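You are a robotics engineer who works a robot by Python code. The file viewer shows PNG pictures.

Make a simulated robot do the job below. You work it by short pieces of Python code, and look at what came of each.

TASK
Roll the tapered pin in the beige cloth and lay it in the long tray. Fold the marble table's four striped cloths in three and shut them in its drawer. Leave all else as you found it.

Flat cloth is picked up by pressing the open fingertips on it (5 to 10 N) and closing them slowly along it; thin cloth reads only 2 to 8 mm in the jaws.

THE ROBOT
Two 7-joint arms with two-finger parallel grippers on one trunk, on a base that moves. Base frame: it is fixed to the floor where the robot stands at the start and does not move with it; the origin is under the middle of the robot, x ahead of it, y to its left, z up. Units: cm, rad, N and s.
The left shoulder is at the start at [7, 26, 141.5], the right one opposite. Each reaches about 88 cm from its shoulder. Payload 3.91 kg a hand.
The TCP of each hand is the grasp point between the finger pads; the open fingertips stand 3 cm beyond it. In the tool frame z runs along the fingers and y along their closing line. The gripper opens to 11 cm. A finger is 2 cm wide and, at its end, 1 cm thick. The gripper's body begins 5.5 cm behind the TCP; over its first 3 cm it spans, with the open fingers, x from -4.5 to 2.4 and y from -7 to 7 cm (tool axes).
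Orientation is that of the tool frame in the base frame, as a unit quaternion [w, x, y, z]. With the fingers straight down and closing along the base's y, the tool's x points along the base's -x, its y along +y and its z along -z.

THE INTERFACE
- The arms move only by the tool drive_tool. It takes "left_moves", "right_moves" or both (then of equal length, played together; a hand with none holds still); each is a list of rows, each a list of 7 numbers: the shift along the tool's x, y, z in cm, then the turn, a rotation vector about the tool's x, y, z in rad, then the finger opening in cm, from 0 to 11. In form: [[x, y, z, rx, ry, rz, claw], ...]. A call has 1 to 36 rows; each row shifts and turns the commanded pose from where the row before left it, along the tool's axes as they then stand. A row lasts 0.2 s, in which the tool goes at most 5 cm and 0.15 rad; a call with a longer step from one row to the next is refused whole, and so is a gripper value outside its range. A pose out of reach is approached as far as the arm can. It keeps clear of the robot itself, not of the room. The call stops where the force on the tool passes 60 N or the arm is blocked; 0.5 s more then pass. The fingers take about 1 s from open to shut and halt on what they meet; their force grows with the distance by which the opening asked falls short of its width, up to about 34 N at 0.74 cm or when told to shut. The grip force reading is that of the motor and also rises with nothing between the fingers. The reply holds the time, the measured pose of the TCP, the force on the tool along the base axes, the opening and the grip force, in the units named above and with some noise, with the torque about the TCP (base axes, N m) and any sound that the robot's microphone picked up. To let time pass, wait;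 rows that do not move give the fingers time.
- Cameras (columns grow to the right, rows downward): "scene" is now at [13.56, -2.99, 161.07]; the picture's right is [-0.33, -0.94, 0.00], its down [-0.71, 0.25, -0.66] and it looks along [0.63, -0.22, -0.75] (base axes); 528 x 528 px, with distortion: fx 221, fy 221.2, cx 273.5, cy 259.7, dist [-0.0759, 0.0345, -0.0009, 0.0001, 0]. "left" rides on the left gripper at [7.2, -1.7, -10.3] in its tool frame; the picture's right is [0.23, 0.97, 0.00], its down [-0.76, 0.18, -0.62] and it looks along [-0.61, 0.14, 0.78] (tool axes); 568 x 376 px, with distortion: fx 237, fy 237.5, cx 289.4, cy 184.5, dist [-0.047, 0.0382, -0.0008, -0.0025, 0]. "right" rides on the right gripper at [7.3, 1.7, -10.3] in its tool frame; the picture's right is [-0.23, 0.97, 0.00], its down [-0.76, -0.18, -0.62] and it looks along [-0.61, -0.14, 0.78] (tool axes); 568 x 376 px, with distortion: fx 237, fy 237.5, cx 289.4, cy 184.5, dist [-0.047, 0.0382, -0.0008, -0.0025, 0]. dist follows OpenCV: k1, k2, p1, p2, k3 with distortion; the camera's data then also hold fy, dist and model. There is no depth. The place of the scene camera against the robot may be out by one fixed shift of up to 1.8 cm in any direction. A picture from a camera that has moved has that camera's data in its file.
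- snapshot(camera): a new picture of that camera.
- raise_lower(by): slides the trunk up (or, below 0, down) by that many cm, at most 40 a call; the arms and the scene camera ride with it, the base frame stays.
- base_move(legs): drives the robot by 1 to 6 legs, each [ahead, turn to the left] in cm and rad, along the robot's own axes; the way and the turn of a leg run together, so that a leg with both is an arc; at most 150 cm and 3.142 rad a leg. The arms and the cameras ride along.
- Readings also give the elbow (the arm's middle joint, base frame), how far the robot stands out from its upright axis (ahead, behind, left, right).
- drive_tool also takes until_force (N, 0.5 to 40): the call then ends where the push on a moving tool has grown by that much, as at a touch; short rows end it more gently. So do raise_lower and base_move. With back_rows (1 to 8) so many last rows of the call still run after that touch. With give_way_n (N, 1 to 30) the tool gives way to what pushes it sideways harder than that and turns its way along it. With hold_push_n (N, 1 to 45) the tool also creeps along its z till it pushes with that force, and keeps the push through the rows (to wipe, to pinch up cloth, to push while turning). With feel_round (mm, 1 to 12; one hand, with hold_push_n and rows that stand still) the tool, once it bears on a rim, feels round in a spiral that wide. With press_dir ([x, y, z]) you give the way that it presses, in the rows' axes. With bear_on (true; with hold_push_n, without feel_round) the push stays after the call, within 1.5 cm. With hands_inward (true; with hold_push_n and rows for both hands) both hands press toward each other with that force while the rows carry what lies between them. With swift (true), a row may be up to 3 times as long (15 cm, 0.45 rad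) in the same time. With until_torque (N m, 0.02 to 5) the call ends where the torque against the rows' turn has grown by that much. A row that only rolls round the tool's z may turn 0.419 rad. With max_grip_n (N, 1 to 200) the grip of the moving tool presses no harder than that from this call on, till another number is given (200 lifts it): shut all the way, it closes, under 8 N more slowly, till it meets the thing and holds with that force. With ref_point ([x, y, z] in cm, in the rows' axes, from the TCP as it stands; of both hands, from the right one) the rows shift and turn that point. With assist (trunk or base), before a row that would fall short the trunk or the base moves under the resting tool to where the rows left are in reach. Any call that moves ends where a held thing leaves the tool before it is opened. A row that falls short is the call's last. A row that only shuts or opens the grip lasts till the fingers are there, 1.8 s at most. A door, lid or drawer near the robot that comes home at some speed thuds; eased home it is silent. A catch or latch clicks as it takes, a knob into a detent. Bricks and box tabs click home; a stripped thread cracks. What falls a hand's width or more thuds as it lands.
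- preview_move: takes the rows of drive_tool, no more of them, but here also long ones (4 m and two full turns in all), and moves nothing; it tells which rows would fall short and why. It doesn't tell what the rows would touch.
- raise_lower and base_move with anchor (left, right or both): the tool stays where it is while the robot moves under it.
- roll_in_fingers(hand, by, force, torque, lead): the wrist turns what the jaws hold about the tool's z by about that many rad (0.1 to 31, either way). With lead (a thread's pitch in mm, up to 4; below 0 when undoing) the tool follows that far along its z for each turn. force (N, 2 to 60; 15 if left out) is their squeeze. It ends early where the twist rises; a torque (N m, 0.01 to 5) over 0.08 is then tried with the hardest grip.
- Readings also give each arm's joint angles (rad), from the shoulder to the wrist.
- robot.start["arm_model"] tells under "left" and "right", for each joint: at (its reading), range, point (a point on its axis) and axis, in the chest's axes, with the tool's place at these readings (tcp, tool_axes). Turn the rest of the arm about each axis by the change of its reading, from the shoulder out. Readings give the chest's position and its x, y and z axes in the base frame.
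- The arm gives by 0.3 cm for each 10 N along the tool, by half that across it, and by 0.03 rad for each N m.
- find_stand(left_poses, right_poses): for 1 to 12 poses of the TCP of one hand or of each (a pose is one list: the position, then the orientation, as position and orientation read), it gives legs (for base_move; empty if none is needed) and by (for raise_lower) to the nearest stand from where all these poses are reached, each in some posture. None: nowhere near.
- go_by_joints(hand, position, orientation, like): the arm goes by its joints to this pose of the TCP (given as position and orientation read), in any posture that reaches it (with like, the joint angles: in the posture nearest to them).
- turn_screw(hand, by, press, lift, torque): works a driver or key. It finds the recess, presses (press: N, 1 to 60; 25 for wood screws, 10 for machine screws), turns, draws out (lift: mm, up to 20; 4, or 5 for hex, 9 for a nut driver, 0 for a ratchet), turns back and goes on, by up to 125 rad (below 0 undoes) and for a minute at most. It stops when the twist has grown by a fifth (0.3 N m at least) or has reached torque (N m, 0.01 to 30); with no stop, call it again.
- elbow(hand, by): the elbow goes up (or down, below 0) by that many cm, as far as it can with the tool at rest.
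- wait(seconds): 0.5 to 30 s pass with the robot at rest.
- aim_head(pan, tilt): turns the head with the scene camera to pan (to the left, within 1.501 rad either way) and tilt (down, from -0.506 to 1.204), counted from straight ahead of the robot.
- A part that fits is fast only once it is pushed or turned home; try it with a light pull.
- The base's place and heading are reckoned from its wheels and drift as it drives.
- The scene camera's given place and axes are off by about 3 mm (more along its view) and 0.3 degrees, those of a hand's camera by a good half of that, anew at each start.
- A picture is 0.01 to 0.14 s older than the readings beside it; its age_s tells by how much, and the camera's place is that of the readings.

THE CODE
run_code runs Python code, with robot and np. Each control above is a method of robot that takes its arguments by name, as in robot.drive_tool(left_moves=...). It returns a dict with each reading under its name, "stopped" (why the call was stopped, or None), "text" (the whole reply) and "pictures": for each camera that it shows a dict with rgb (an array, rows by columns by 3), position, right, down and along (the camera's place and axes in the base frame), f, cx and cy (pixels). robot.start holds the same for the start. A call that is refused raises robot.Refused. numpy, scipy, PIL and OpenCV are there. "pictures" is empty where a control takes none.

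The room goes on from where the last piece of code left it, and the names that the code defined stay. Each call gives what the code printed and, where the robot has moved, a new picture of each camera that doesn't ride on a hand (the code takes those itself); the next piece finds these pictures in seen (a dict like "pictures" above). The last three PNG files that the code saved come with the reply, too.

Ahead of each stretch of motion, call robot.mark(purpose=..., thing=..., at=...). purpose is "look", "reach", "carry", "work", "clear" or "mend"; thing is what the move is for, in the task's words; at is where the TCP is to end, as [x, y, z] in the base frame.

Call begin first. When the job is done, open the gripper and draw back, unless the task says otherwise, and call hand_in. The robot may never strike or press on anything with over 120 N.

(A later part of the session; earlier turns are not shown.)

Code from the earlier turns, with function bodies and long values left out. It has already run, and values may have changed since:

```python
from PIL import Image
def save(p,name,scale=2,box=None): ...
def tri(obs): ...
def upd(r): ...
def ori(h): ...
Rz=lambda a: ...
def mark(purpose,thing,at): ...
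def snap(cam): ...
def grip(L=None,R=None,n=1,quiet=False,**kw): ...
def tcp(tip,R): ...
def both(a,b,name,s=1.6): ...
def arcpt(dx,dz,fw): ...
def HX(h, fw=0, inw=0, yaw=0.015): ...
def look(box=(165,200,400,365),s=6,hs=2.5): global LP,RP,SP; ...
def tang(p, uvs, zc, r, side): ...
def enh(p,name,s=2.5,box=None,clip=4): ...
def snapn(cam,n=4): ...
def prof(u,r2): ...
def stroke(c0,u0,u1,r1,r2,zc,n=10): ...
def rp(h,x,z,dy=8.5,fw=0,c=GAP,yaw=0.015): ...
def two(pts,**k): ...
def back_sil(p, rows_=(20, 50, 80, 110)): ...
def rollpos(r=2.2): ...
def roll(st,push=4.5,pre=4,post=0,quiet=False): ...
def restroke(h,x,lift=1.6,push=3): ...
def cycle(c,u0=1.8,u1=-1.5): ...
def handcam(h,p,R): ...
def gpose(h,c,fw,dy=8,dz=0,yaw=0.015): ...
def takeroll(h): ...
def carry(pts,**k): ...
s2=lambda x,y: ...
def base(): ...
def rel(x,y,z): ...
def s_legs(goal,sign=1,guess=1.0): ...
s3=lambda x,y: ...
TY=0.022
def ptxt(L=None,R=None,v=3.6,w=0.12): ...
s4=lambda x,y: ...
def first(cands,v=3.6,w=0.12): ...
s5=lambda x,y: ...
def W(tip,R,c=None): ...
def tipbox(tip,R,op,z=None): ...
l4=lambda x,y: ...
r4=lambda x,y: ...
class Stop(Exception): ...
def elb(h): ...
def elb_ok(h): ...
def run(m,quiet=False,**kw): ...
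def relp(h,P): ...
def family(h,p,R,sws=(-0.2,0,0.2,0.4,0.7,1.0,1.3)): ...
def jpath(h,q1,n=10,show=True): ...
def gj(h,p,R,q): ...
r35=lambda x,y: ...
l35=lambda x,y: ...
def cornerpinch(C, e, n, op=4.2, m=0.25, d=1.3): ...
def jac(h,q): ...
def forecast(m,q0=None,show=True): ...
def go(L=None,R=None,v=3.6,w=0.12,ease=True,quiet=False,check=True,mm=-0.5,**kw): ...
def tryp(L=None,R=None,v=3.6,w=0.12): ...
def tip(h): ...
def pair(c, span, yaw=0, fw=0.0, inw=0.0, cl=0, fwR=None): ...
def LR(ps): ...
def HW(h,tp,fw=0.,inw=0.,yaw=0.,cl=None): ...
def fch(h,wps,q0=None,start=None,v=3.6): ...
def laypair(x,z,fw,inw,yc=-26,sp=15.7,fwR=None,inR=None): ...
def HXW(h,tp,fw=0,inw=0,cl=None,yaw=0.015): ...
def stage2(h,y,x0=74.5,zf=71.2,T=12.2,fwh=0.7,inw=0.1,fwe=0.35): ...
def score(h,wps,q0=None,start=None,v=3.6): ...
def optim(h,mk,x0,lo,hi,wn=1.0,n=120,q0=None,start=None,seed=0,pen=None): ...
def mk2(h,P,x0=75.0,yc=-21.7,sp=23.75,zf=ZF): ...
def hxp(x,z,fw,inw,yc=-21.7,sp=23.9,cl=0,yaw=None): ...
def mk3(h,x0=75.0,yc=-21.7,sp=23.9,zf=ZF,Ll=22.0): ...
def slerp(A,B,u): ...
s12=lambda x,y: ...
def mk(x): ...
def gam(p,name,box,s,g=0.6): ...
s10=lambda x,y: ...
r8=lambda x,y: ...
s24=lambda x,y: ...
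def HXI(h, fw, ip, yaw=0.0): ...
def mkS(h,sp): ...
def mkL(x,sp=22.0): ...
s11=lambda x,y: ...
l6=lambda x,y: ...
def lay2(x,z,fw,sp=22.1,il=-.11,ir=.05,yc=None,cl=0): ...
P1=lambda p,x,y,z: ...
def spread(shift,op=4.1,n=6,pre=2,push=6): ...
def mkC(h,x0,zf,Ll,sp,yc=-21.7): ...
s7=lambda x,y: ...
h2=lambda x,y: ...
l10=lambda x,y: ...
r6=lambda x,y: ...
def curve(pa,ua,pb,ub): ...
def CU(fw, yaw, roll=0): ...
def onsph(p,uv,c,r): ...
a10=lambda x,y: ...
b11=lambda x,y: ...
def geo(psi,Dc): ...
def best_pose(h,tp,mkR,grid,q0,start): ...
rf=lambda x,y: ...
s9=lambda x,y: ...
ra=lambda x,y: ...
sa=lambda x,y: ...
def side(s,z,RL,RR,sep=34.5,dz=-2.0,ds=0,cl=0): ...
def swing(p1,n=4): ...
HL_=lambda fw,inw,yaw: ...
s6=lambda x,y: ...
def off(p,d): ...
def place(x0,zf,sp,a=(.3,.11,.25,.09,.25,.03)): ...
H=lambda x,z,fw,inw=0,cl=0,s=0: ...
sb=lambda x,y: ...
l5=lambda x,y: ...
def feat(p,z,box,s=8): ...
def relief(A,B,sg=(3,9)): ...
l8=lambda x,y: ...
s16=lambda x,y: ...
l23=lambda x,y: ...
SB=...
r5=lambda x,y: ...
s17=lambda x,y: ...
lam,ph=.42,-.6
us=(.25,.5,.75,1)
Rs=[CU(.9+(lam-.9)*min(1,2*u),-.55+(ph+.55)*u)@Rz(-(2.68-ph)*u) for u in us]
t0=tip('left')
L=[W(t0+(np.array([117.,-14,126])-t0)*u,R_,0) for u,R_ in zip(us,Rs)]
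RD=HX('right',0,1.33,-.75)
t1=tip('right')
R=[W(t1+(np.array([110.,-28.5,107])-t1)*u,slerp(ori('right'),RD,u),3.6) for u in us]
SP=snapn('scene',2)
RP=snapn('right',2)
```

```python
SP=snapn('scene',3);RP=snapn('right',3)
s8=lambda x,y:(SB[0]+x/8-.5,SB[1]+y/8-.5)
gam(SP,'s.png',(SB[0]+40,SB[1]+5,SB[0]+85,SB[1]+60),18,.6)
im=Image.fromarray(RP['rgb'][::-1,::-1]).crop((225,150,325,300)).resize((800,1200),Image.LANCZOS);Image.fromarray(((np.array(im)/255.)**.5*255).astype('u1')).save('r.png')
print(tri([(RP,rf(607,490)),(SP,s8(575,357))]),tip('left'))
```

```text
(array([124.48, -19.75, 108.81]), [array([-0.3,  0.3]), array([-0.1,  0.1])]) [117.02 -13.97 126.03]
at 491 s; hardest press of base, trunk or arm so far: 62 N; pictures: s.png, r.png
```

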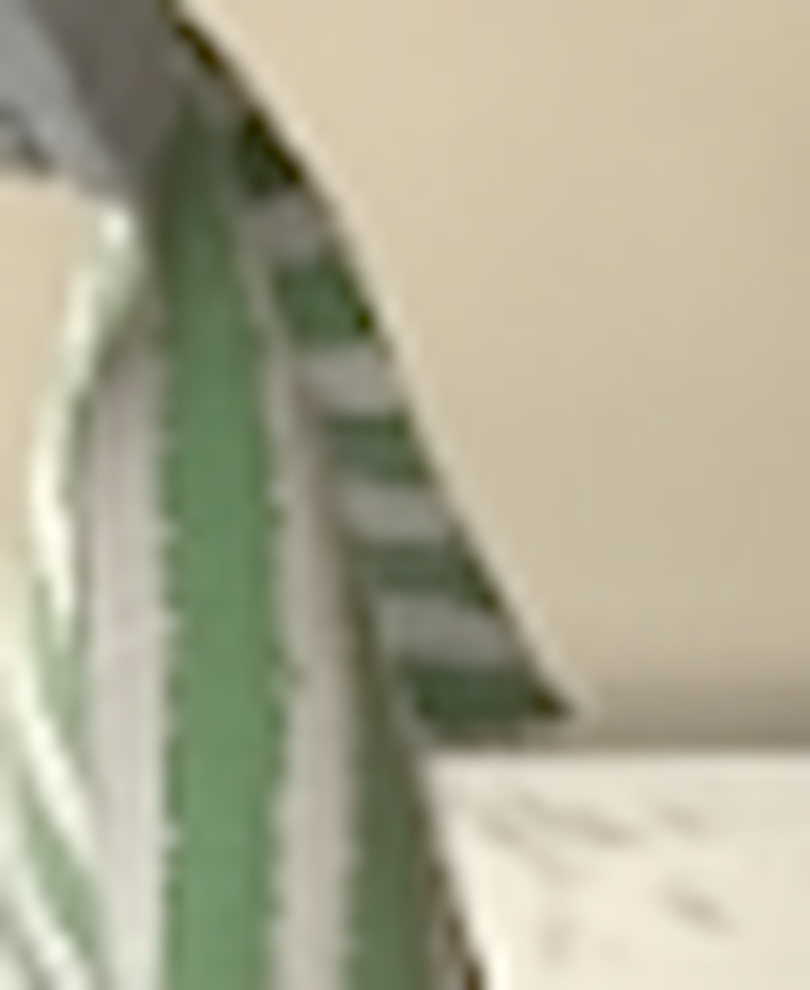

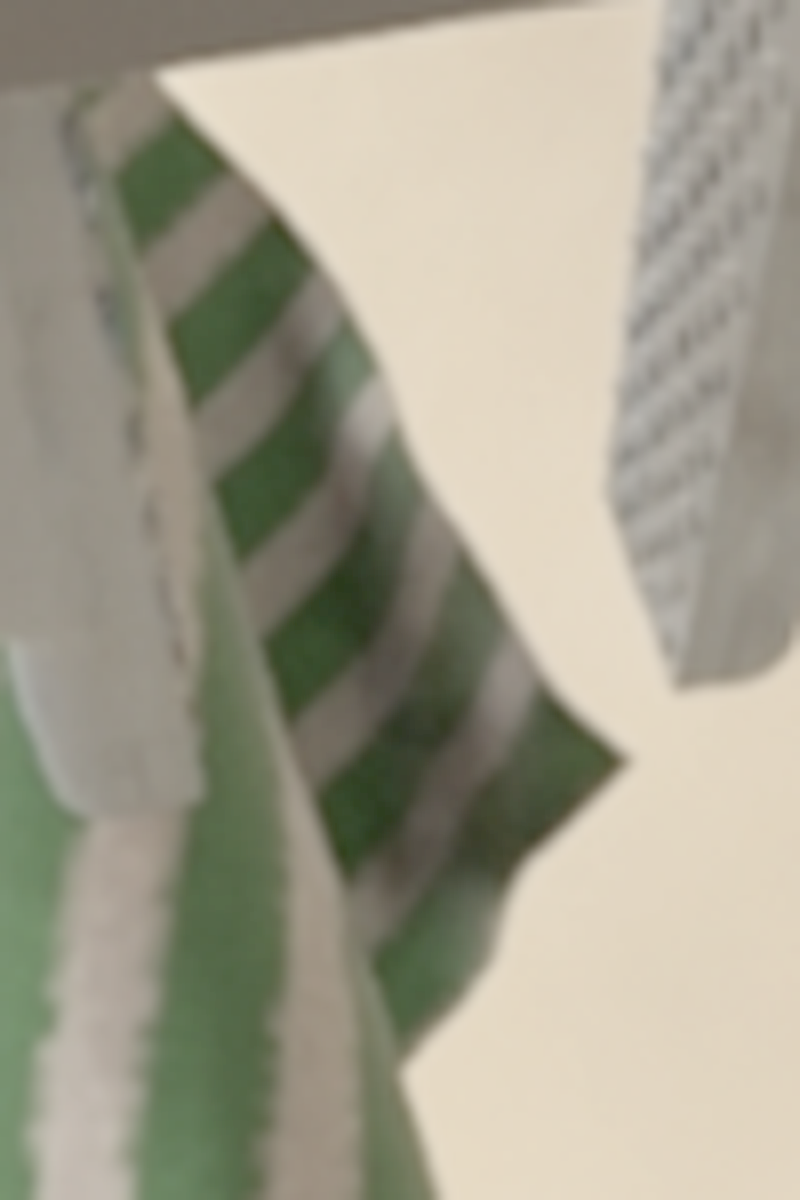

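```python
r8=lambda x,y:(567-(225+x/8-.5),375-(150+y/8-.5))
s18=lambda x,y:(SB[0]+40+x/18-.5,SB[1]+5+y/18-.5)
print('B',tri([(RP,r8(632,762)),(SP,s18(585,722))]))
print('long');print(curve(SP,[s18(*b) for b in ((540,735),(500,745),(460,750),(432,750))],RP,[r8(*a) for a in ((632,762),(570,820),(518,872),(495,955),(450,1012),(400,1068))]).round(2))
print('short')
for a,b in (((540,685),(525,660)),((510,630),(500,610)),((460,535),(465,540)),((430,490),(440,490)),((400,420),(415,415)),((380,372),(385,350))): print(tri([(RP,r8(*a)),(SP,s18(*b))]))
```

```text
B (array([124.33, -19.94, 108.72]), [array([-0.4,  0.4]), array([-0.2,  0.2])])
long
[[124.33 -19.2  108.48   0.  ]
 [124.33 -18.47 108.23   0.  ]
 [124.43 -17.73 108.01   0.  ]
 [124.56 -17.21 107.88   0.  ]]
short
(array([123.99, -18.86, 110.45]), [array([-0.9,  0.8]), array([-0.4,  0.3])])
(array([124.05, -18.46, 111.56]), [array([-0.8,  0.8]), array([-0.4,  0.3])])
(array([123.81, -18.  , 113.42]), [array([-0.4,  0.4]), array([-0.2,  0.2])])
(array([123.81, -17.6 , 114.47]), [array([-0.6,  0.5]), array([-0.3,  0.2])])
(array([123.85, -17.26, 116.01]), [array([-0.6,  0.5]), array([-0.3,  0.2])])
(array([124.05, -16.85, 117.2 ]), [array([-0.4,  0.4]), array([-0.2,  0.2])])
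at 491 s; hardest press of base, trunk or arm so far: 62 N; pictures: none, as the robot has not moved
```

```python
RD=HX('right',0,1.3,-.17);g=np.array([124.3,-17.4,109.3])
R=[W([119.5,-29,111],slerp(ori('right'),RD,.7),3.6),W(g-5.5*RD[:,2],RD,3.6),W(g,RD,3.6)]
f=tryp(R=R)
mark('reach','green striped cloth',R[-1][0])
r=go(R=R,v=[3,2.2,1.6])
RP=snapn('right',2);SP=snapn('scene',2)
Image.fromarray(RP['rgb'][::-1,::-1]).crop((150,100,420,376)).resize((945,966),Image.LANCZOS).save('r.png')
gam(SP,'s.png',(SB[0]+30,SB[1]+5,SB[0]+110,SB[1]+75),12,.7)
```

```text
9 every row is in reach
  fc right margin 18.2 at [ 41.26  35.17 127.3 ] end [ 41.26  35.17 127.3 ] q [ 1.19  0.32 -1.66  1.08 -0.12  0.55  1.12] err 0.01
t 494.4 stopped=None
 r p=[123.84, -20.3, 110.13] F=[2.1, 0.7, 1.0] open=3.54 g=0.1 elb=[98.9, -57.2, 127.1] j=[1.178, 0.325, -1.637, 1.08, -0.131, 0.543, 1.105]
  >> right joints allow a turn about the tool's z of: [3.316, -4.887] | hardest press of base, trunk or arm so far: 62 N | stops so far: 2
at 495 s; hardest press of base, trunk or arm so far: 62 N; pictures: scene, r.png, s.png
```

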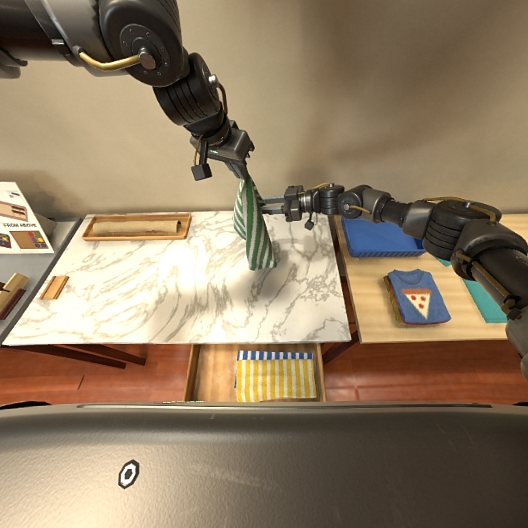

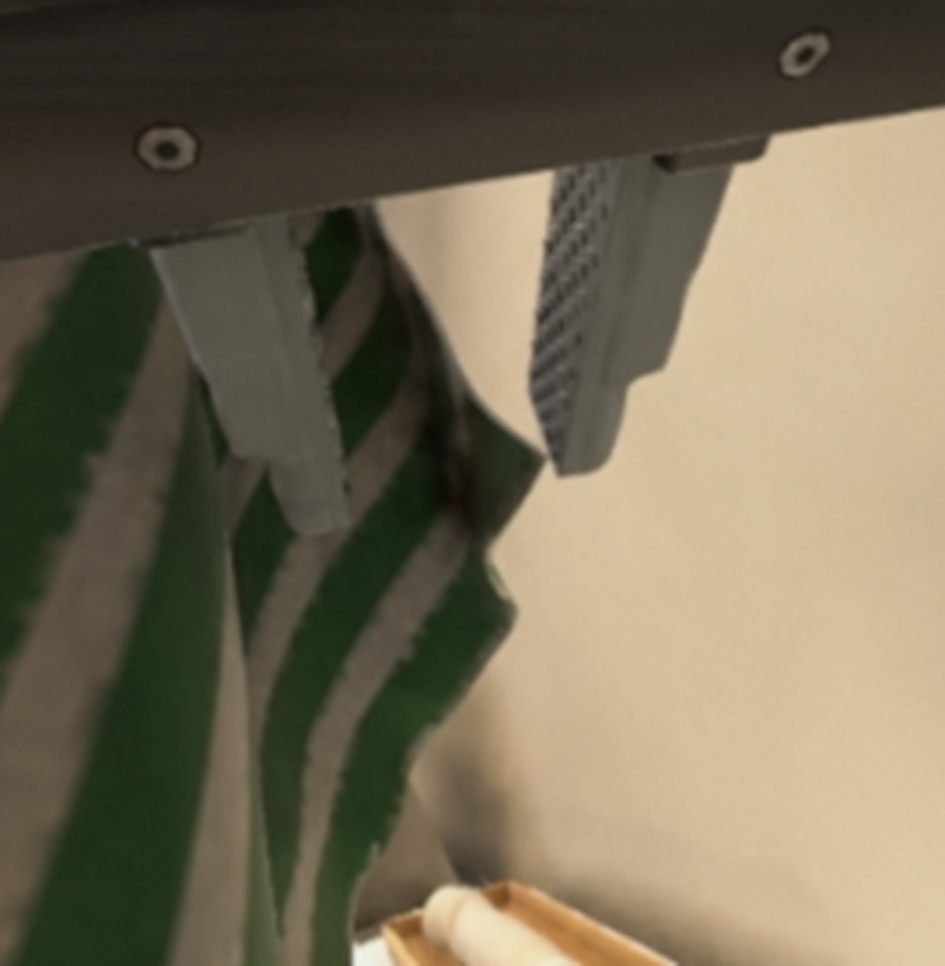

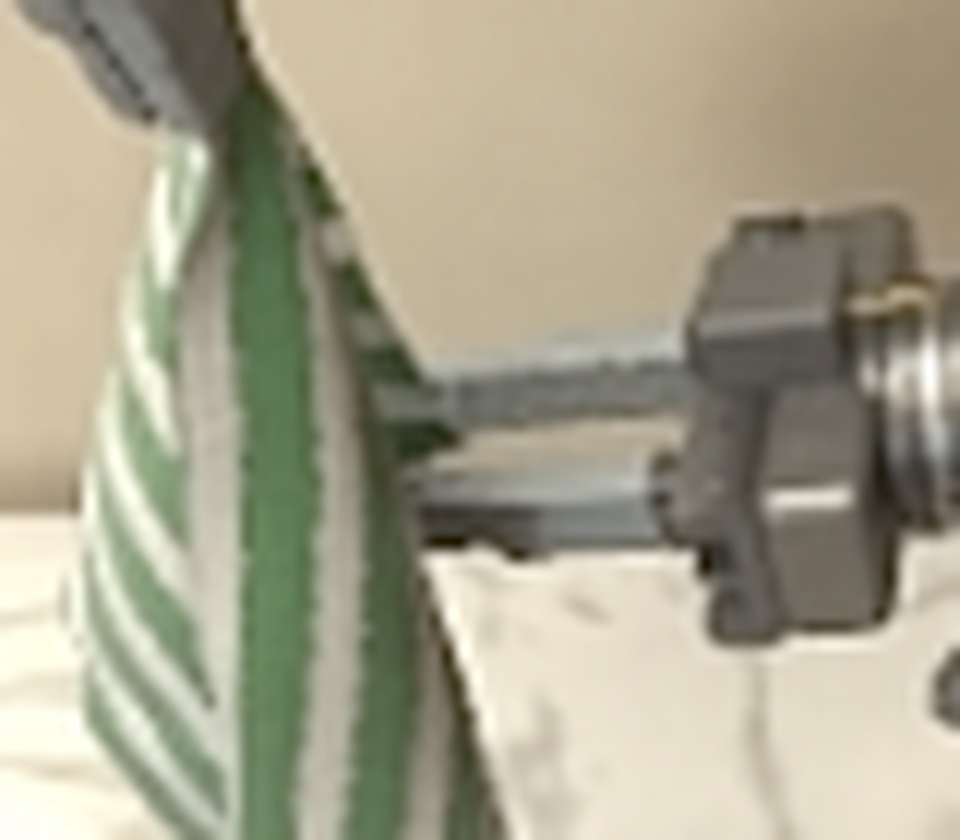

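```python
r=grip(R=0)
print(np.linalg.norm(tip('left')-tip('right')))
RP=snapn('right',2);Image.fromarray(RP['rgb'][::-1,::-1]).crop((150,100,420,376)).resize((945,966),Image.LANCZOS).save('r.png')
def lay3(x,z,fw,sp=19.5,il=.6,ir=.05,yl=-13.2,dz=0,dx=0,cl=0,fl=None):
    return (W([x+dx,yl,z+dz],HX('left',fw if fl is None else fl,il,TY),cl),W([x+sp*TY,yl-sp,z],HX('right',fw,ir,TY),cl))
for il in (.5,.7,.9):
  for fw in (.6,.8):
    p1=lay3(119.5,122,fw,il=il);ps=swing(p1,3);print(il,fw);f=tryp(**LR(ps))
    o=np.array([19.,0,0])
    pl_=[off(p,o) for p in (lay3(119.5,122,fw,il=il),lay3(119.5,118,fw,il=il),lay3(112,112,fw,il=il),lay3(99,99.5,.62,il=il),lay3(89.5,89.5,.55,il=il),lay3(85,84.8,.5,il=il))]
    for i,h in enumerate(('left','right')):
        g_=fch(h,[p[i] for p in pl_],q0=f[h]['Q'][-1],start={h:ps[-1][i]});print('   lay',h,'err %.2f marg %.1f'%(g_['err'],g_['marg']),g_['Q'].min(0).round(2),g_['Q'].max(0).round(2))
```

```text
t 495.5 stopped=None
 r p=[123.86, -20.32, 110.1] F=[2.0, 0.7, 1.0] open=0.17 g=33.9 elb=[98.9, -57.2, 127.1] j=[1.178, 0.325, -1.637, 1.079, -0.131, 0.545, 1.105]
  >> right joints allow a turn about the tool's z of: [3.316, -4.887] | hardest press of base, trunk or arm so far: 62 N | stops so far: 2
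18.607136524753766
0.5 0.6
13 every row is in reach
  fc left margin 20.3 at [ 41.25  37.27 153.68] end [ 39.59  44.71 147.52] q [ 1.78  0.6  -1.8   1.93 -0.75 -0.29  1.13] err 0.01
  fc right margin 17.5 at [ 41.82  34.46 154.42] end [ 41.82  34.46 154.42] q [ 1.96  0.3  -1.95  1.87 -1.14 -0.32  1.51] err 0.00
   lay left err 0.00 marg 15.9 [ 0.98  0.26 -2.09  0.94 -0.73 -0.59  0.46] [ 1.77  0.58 -1.8   1.83  0.07  0.22  1.07]
   lay right err 0.00 marg 8.0 [ 1.21  0.04 -2.28  0.84 -1.1  -0.94  0.89] [ 1.94  0.29 -1.95  1.76 -0.65  0.08  1.42]
0.5 0.8
14 every row is in reach
  fc left margin 20.2 at [ 41.26  37.18 153.74] end [ 39.19  45.92 145.43] q [ 1.72  0.63 -1.81  2.04 -0.64 -0.55  1.  ] err 0.01
  fc right margin 17.2 at [ 42.39  34.24 152.92] end [ 42.39  34.24 152.92] q [ 1.92  0.29 -1.95  1.99 -1.2  -0.61  1.64] err 0.00
   lay left err 0.00 marg 19.6 [ 0.97  0.37 -2.07  1.16 -0.62 -0.59  0.45] [ 1.71  0.62 -1.8   1.94  0.06 -0.05  0.94]
   lay right err 0.00 marg 12.5 [ 1.19  0.16 -2.23  1.11 -1.14 -0.95  0.92] [ 1.9   0.3  -1.94  1.9  -0.66 -0.28  1.52]
0.7 0.6
13 every row is in reach
  fc left margin 20.5 at [ 41.21  37.49 153.59] end [ 37.81  48.2  143.94] q [ 1.67  0.71 -1.76  1.9  -0.56 -0.15  0.93] err 0.01
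  fc right margin 17.5 at [ 41.82  34.46 154.42] end [ 41.82  34.46 154.42] q [ 1.96  0.3  -1.95  1.87 -1.14 -0.32  1.51] err 0.00
   lay left err 0.00 marg 17.5 [ 0.88  0.31 -1.98  0.86 -0.55 -0.29  0.32] [ 1.67  0.68 -1.76  1.8   0.13  0.41  0.89]
   lay right err 0.00 marg 8.0 [ 1.21  0.04 -2.28  0.84 -1.1  -0.94  0.89] [ 1.94  0.29 -1.95  1.76 -0.65  0.08  1.42]
0.7 0.8
14 every row is in reach
  fc left margin 20.4 at [ 41.23  37.38 153.65] end [ 36.97  49.44 141.82] q [ 1.6   0.75 -1.76  1.99 -0.42 -0.35  0.74] err 0.00
  fc right margin 17.2 at [ 42.39  34.24 152.92] end [ 42.39  34.24 152.92] q [ 1.92  0.29 -1.95  1.99 -1.2  -0.61  1.64] err 0.00
   lay left err 0.00 marg 20.9 [ 0.87  0.4  -1.97  1.06 -0.42 -0.29  0.31] [ 1.6   0.72 -1.75  1.89  0.12  0.18  0.71]
   lay right err 0.00 marg 12.5 [ 1.19  0.16 -2.23  1.11 -1.14 -0.95  0.92] [ 1.9   0.3  -1.94  1.9  -0.66 -0.28  1.52]
0.9 0.6
14 every row is in reach
  fc left margin 20.6 at [ 41.19  37.64 153.5 ] end [ 36.45  50.09 140.82] q [ 1.57  0.77 -1.72  1.82 -0.39  0.05  0.78] err 0.01
  fc right margin 17.5 at [ 41.82  34.46 154.42] end [ 41.82  34.46 154.42] q [ 1.96  0.3  -1.95  1.87 -1.14 -0.32  1.51] err 0.00
   lay left err 0.00 marg 16.8 [ 0.8   0.29 -1.9   0.69 -0.4   0.04  0.27] [ 1.57  0.73 -1.72  1.72  0.16  0.68  0.76]
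   lay right err 0.00 marg 8.0 [ 1.21  0.04 -2.28  0.84 -1.1  -0.94  0.89] [ 1.94  0.29 -1.95  1.76 -0.65  0.08  1.42]
0.9 0.8
15 every row is in reach
  fc left margin 20.5 at [ 41.21  37.54 153.56] end [ 35.52  51.08 139.16] q [ 1.51  0.81 -1.73  1.9  -0.26 -0.09  0.58] err 0.01
  fc right margin 17.2 at [ 42.39  34.24 152.92] end [ 42.39  34.24 152.92] q [ 1.92  0.29 -1.95  1.99 -1.2  -0.61  1.64] err 0.01
   lay left err 0.00 marg 20.1 [ 0.8   0.38 -1.89  0.88 -0.28 -0.03  0.26] [ 1.52  0.77 -1.72  1.8   0.15  0.49  0.57]
   lay right err 0.00 marg 12.5 [ 1.19  0.16 -2.23  1.11 -1.14 -0.95  0.92] [ 1.9   0.3  -1.94  1.9  -0.66 -0.28  1.52]
at 496 s; hardest press of base, trunk or arm so far: 62 N; pictures: scene, r.png
```

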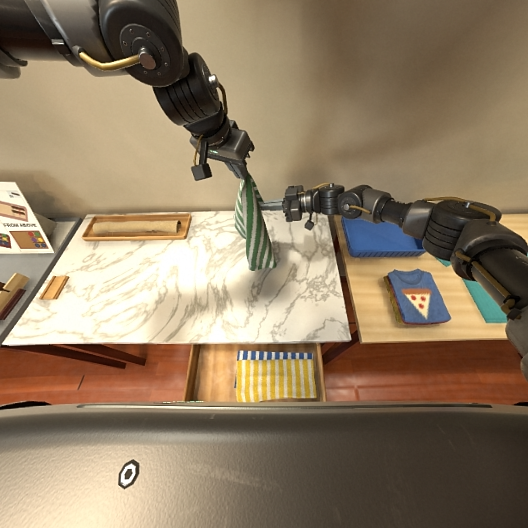

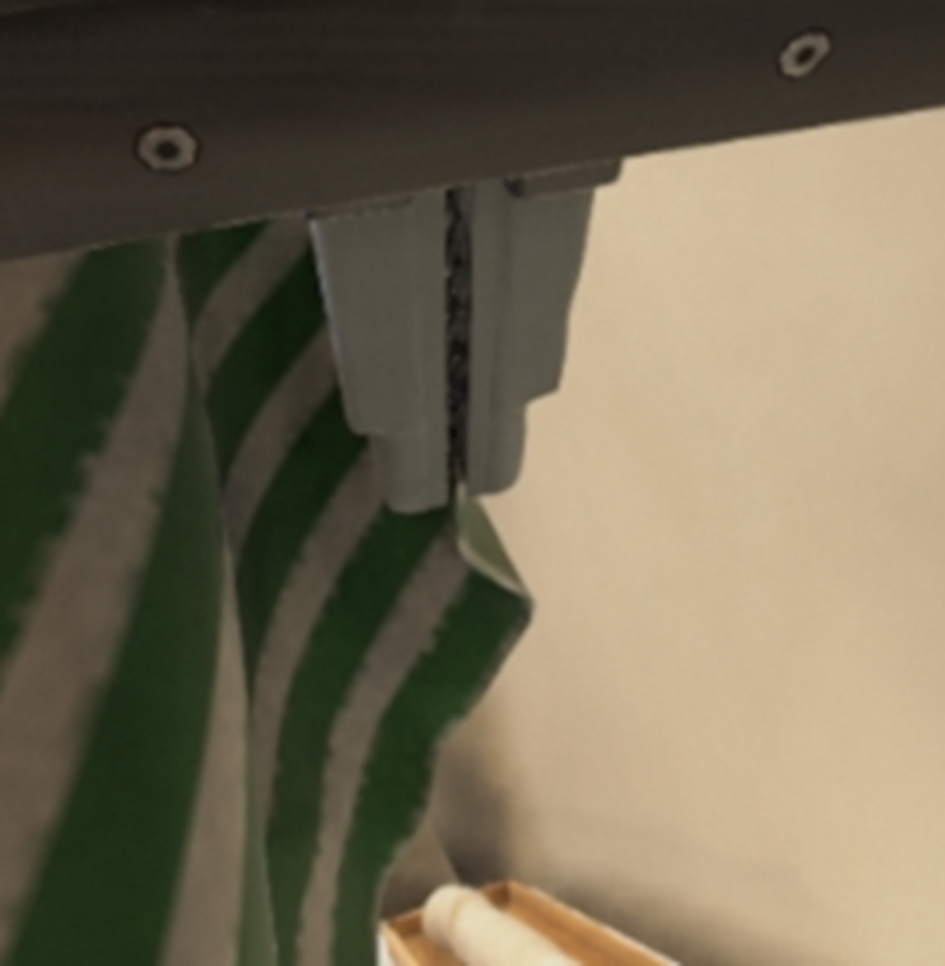

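```python
G=lambda x,z,fw,sp=18.6,**k:lay3(x,z,fw,sp=sp,il=.8,yl=-14.9,**k)
p1=G(119.5,122.5,.78);ps=swing(p1,3)
for i,dz in enumerate((2.5,2.5,0)): ps[i]=tuple((w[0]+[0,0,dz],w[1],w[2]) for w in ps[i])
f=tryp(**LR(ps),v=2.4,w=.11)
mark('work','green striped cloth',ps[-1][1][0])
r=go(**LR(ps),v=2.4,w=.11)
print(np.linalg.norm(tip('left')-tip('right')))
SP=snapn('scene',2);RP=snap('right');LP=snap('left')
gam(SP,'s.png',(215,160,345,290),8,.8);save(LP,'l.png',2);save(RP,'r.png',2)
```

```text
15 every row is in reach
  fc left margin 20.4 at [ 41.16  37.38 153.84] end [ 37.16  49.2  140.86] q [ 1.57  0.74 -1.73  1.94 -0.37 -0.24  0.7 ] err 0.00
  fc right margin 18.1 at [ 41.94  35.12 153.62] end [ 41.94  35.12 153.62] q [ 1.94  0.32 -1.96  2.   -1.18 -0.57  1.61] err 0.00
t 499.0 stopped=None
 l p=[117.96, -12.8, 123.96] F=[0.4, 0.4, -0.5] open=0.20 g=34.3 elb=[94.9, 27.3, 140.9] j=[1.573, 0.742, -1.735, 1.939, -0.365, -0.239, 0.702]
 r p=[117.82, -33.67, 124.73] F=[0.8, -0.1, -0.4] open=0.17 g=34.5 elb=[99.6, -56.7, 154.2] j=[1.96, 0.304, -1.981, 1.993, -1.159, -0.555, 1.614]
  >> left joints allow a turn about the tool's z of: [3.84, -2.443] | right joints allow a turn about the tool's z of: [1.396, -4.712] | hardest press of base, trunk or arm so far: 62 N | stops so far: 2
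18.56250165838963
at 502 s; hardest press of base, trunk or arm so far: 62 N; pictures: scene, s.png, l.png, r.png
```

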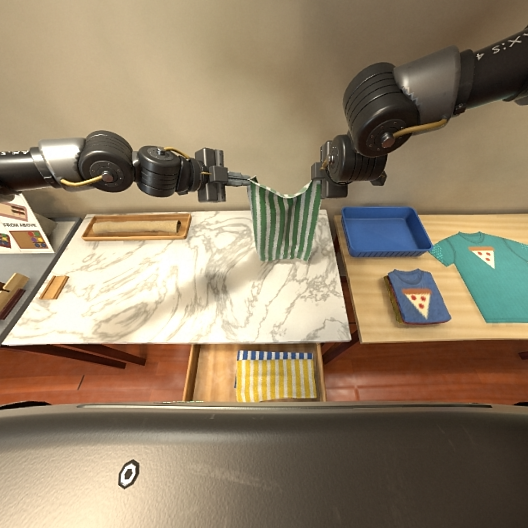

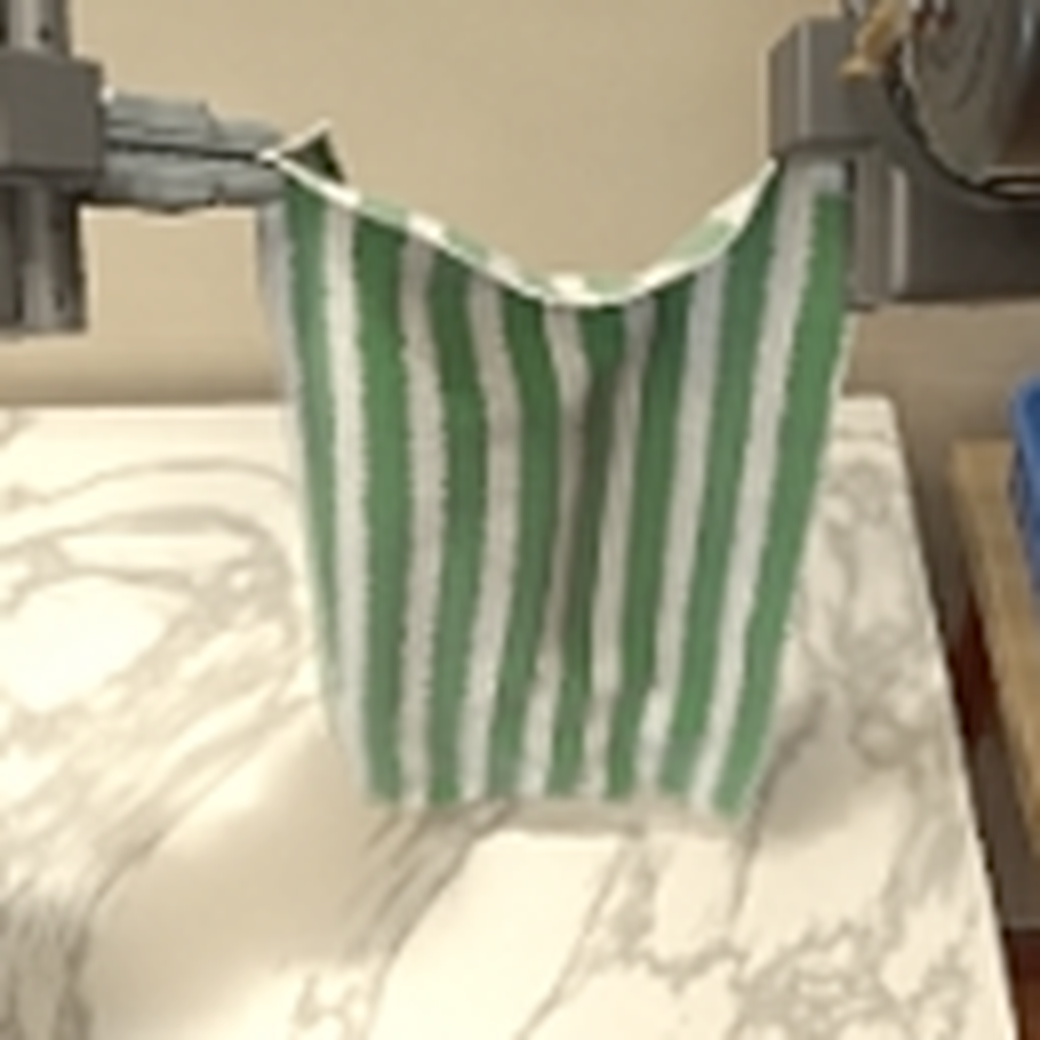

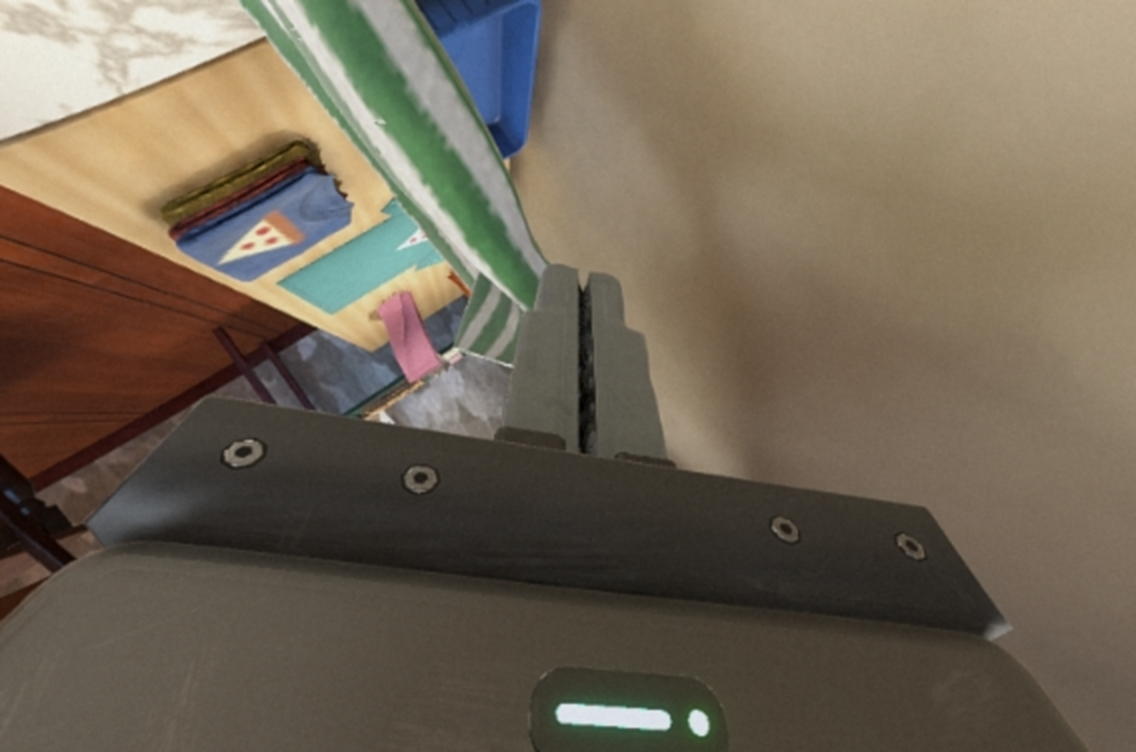

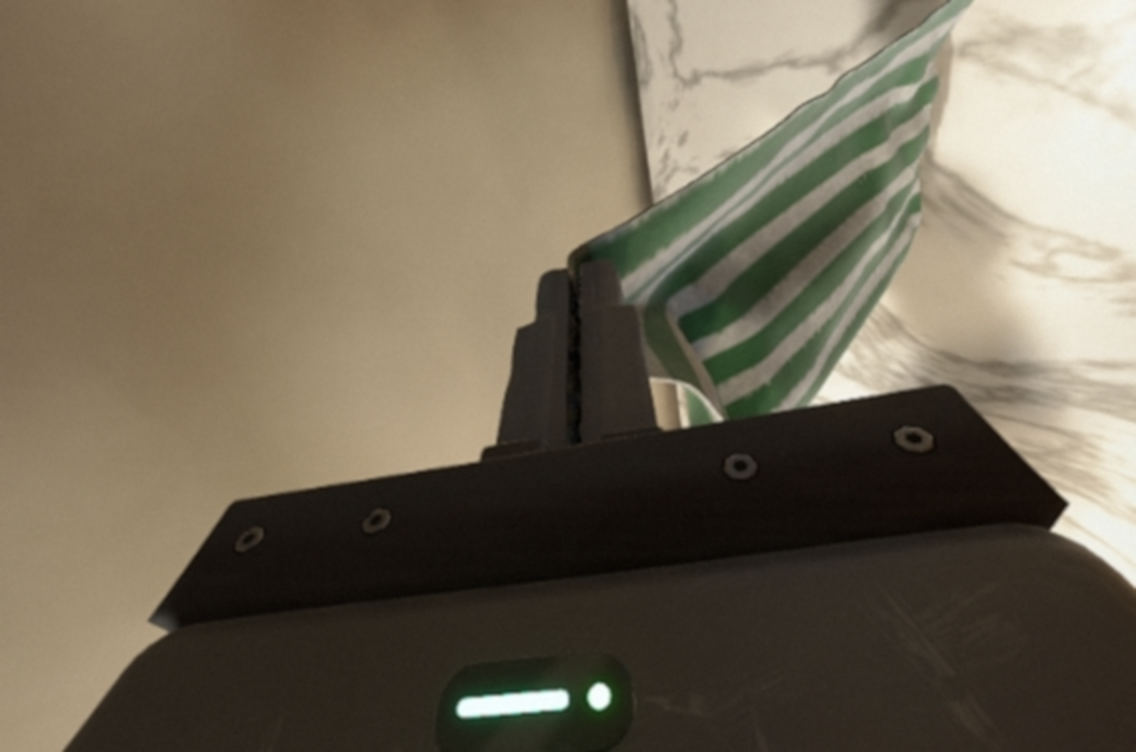

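```python
print(base(), tip('left'), tip('right'))
```

```text
[ 57.81 -21.95   0.  ] [119.47 -14.92 122.48] [119.92 -33.48 122.6 ]
at 502 s; hardest press of base, trunk or arm so far: 62 N; pictures: none, as the robot has not moved
```

```python
mark('carry','green striped cloth',tip('right'))
r=upd(robot.base_move(legs=[[-19,0]],anchor='both'))
print(r['text'][:1500]); print(base(),tip('left'),tip('right'))
look(box=(100,50,450,420),s=3)
```

```text
t: 506.9
left_position: [118.03, -12.73, 124.0]
left_orientation: [0.503, 0.7, 0.506, -0.003]
left_ft_force: [0.2, 0.4, -0.2]
left_ft_torque: [-0.05, 0.02, -0.02]
left_opening: 0.2
left_grasp_force: 34.1
left_joint angles: [1.557, 0.38, -1.733, 1.007, -0.37, 0.316, 0.541]
left_elbow: [82.3, 15.3, 140.4]
right_position: [117.95, -33.56, 124.68]
right_orientation: [-0.286, 0.669, -0.639, 0.25]
right_ft_force: [0.9, -0.1, -0.3]
right_ft_torque: [0.04, 0.11, -0.03]
right_opening: 0.17
right_grasp_force: 33.5
right_joint angles: [1.81, 0.164, -2.023, 1.114, -0.812, -0.223, 0.948]
right_elbow: [83.2, -51.4, 149.0]
trunk travel left (down, up): [-92.4, 1.6]
robot x, y, heading: [39.29, -22.1, 0.002]
stands out: [82.0, 28.0, 45.0, 38.0]
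chest position: [39.08, -22.03, 141.39]
chest axes: [[1.0, 0.0015, 0.0], [-0.0015, 1.0, -0.0001], [0.0, 0.0001, 1.0]]
head pan, tilt: [0.0, 1.0]
hardest press of base, trunk or arm so far: 62 N
stops so far: 2
[ 39.29 -22.1    0.  ] [119.55 -14.85 122.52] [120.05 -33.37 122.55]
at 507 s; hardest press of base, trunk or arm so far: 62 N; pictures: scene, l.png, r.png, s.png
```

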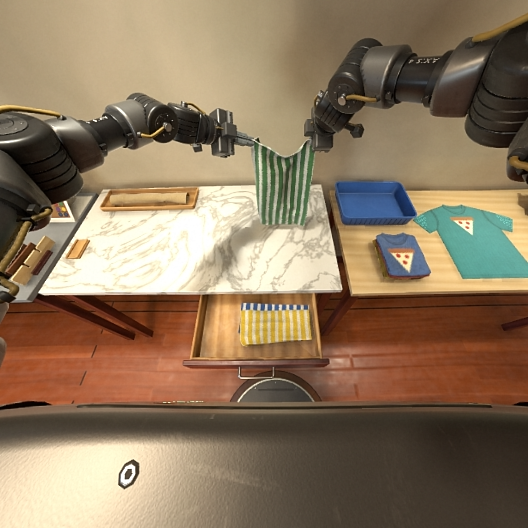

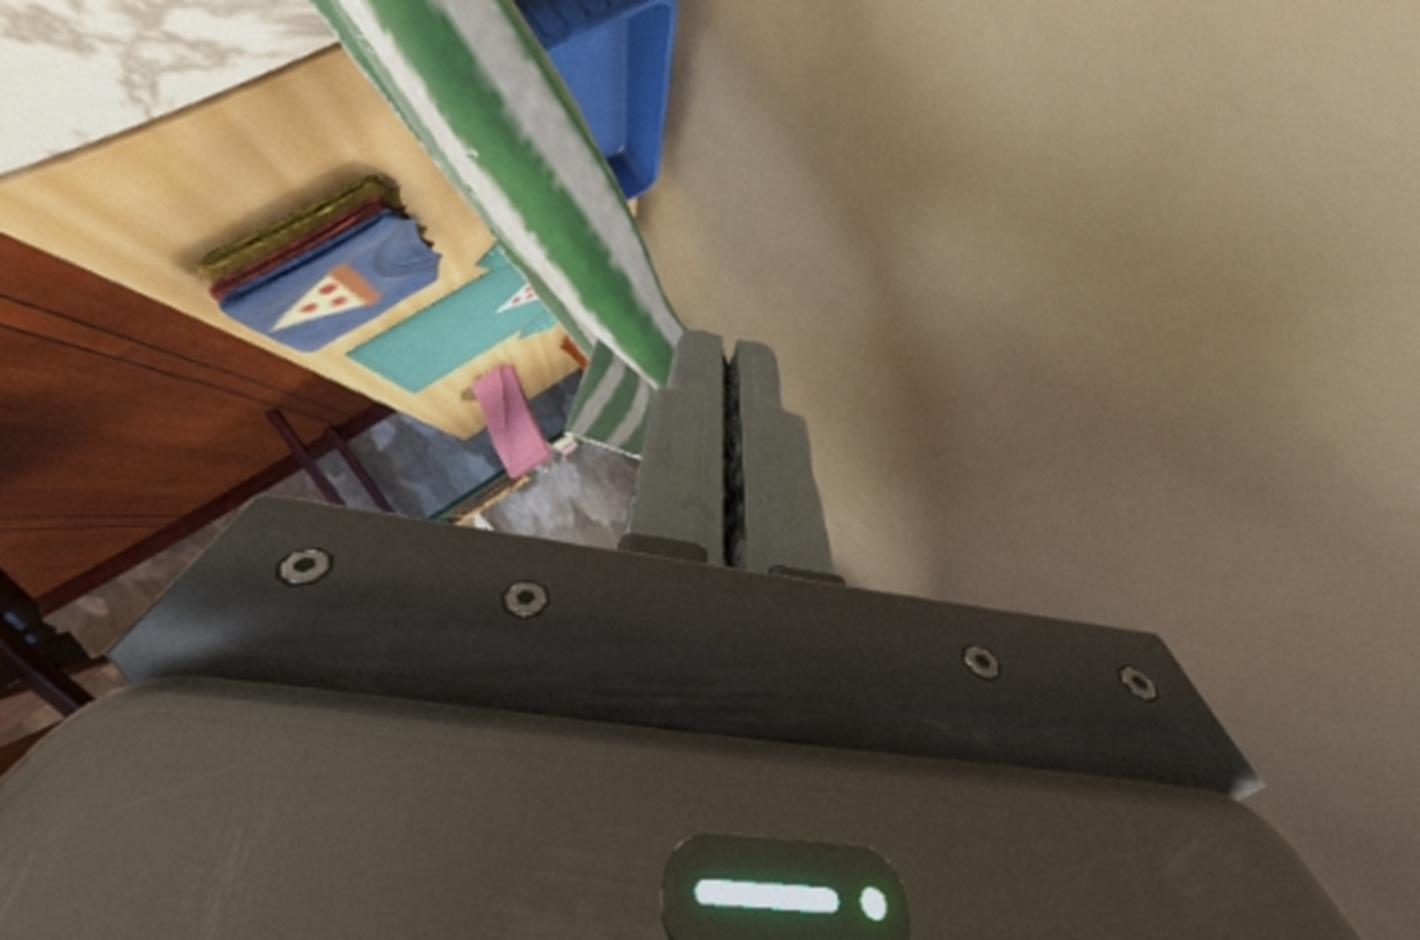

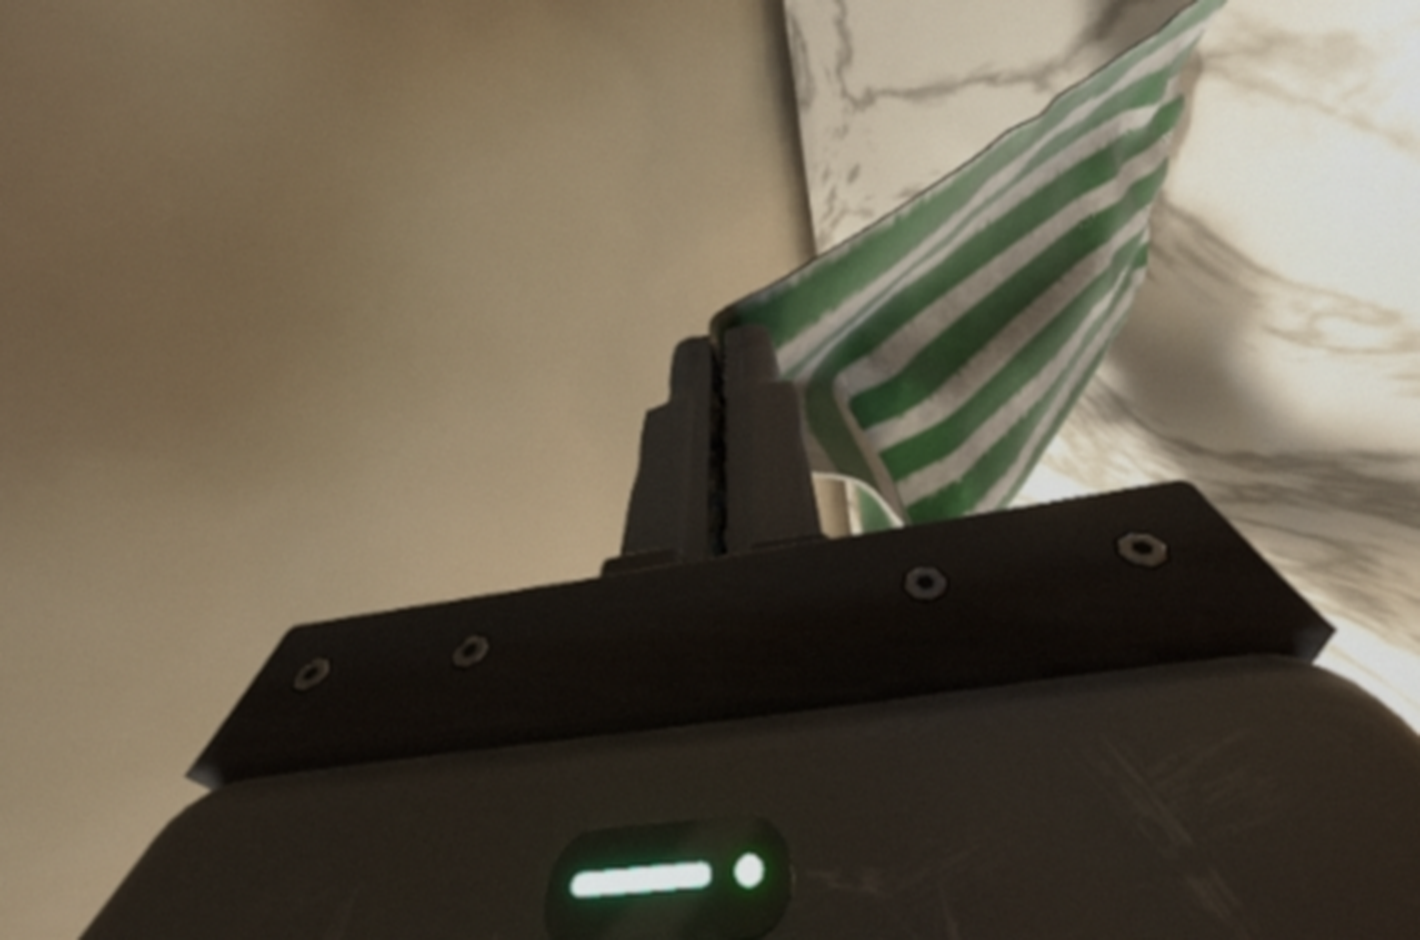

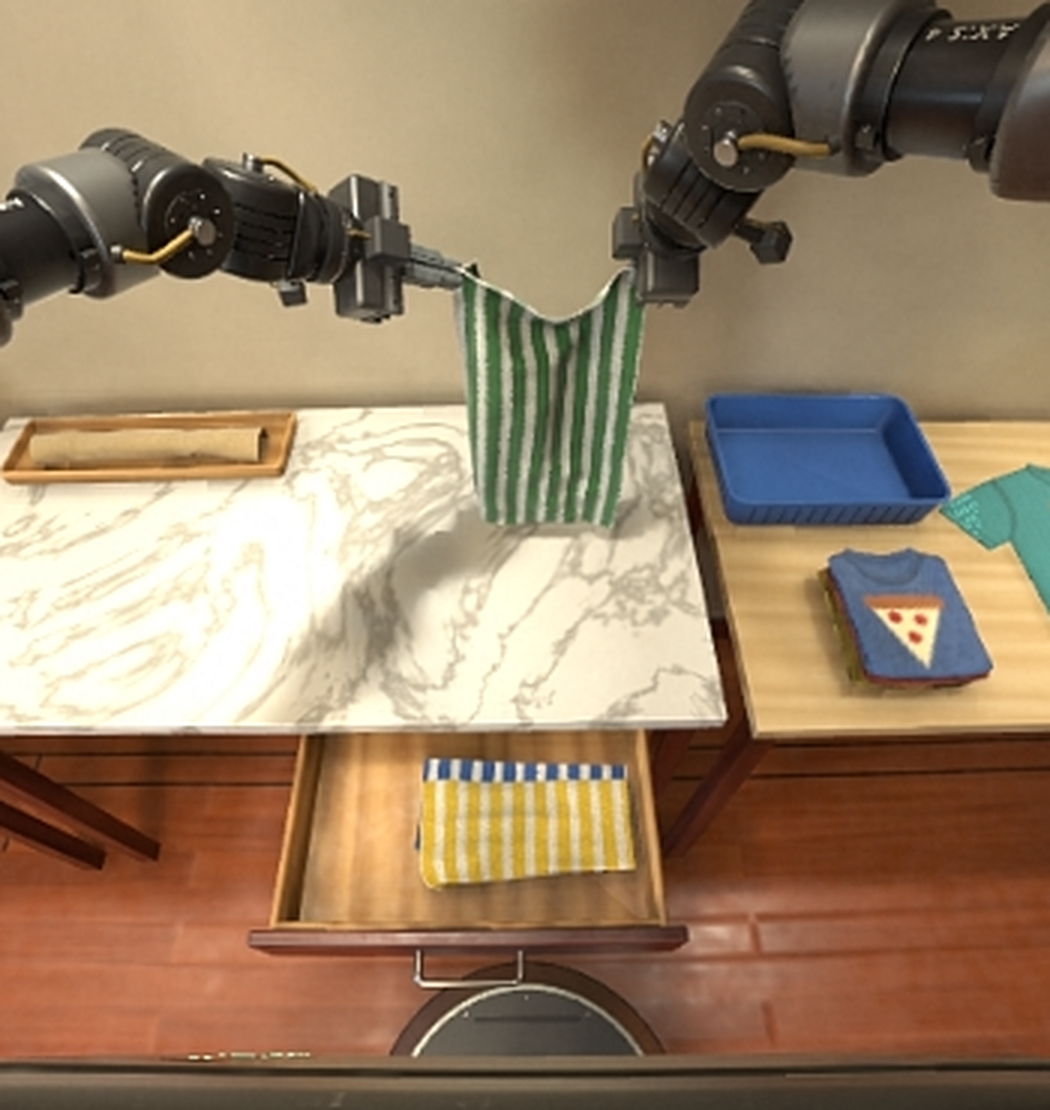

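```python
G=lambda x,z,fw,sp=20.1,**k:lay3(x,z,fw,sp=sp,il=.8,yl=-13.7,**k)
mark('carry','green striped cloth',[120,-33.8,119.3])
L,R=LR([G(119.8,119.5,.78)])
r=go(L,R,v=1.5)
look(box=(200,110,360,270),s=7)
```

```text
Traceback (most recent call last):
  File "code232", line 4, in <module>
    r=go(L,R,v=1.5)
  File "code75", line 34, in go
    m=plan(L,R,v,w,ease)
  File "code5", line 30, in plan
    for (p,o,c) in x:
        ^^^^^^^
ValueError: not enough values to unpack (expected 3, got 1)
at 507 s; hardest press of base, trunk or arm so far: 62 N; pictures: none, as the robot has not moved
```

```python
mark('carry','green striped cloth',[118,-33.8,121.5])
r=go(**LR([G(119.8,119.5,.78)]),v=1.5)
look(box=(200,110,360,270),s=7)
```

```text
t 508.6 stopped=None
 l p=[118.31, -11.6, 120.96] F=[0.5, 0.5, -0.1] open=0.20 g=34.1 elb=[82.2, 15.3, 138.5] j=[1.504, 0.38, -1.737, 0.962, -0.337, 0.34, 0.501]
 r p=[118.21, -34.03, 121.56] F=[0.8, -0.1, -0.2] open=0.17 g=33.9 elb=[83.5, -51.7, 147.0] j=[1.756, 0.169, -2.033, 1.101, -0.766, -0.253, 0.925]
  >> left joints allow a turn about the tool's z of: [4.189, -5.061] | right joints allow a turn about the tool's z of: [5.236, -4.189] | hardest press of base, trunk or arm so far: 62 N | stops so far: 2
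at 509 s; hardest press of base, trunk or arm so far: 62 N; pictures: scene, l.png, r.png, s.png
```

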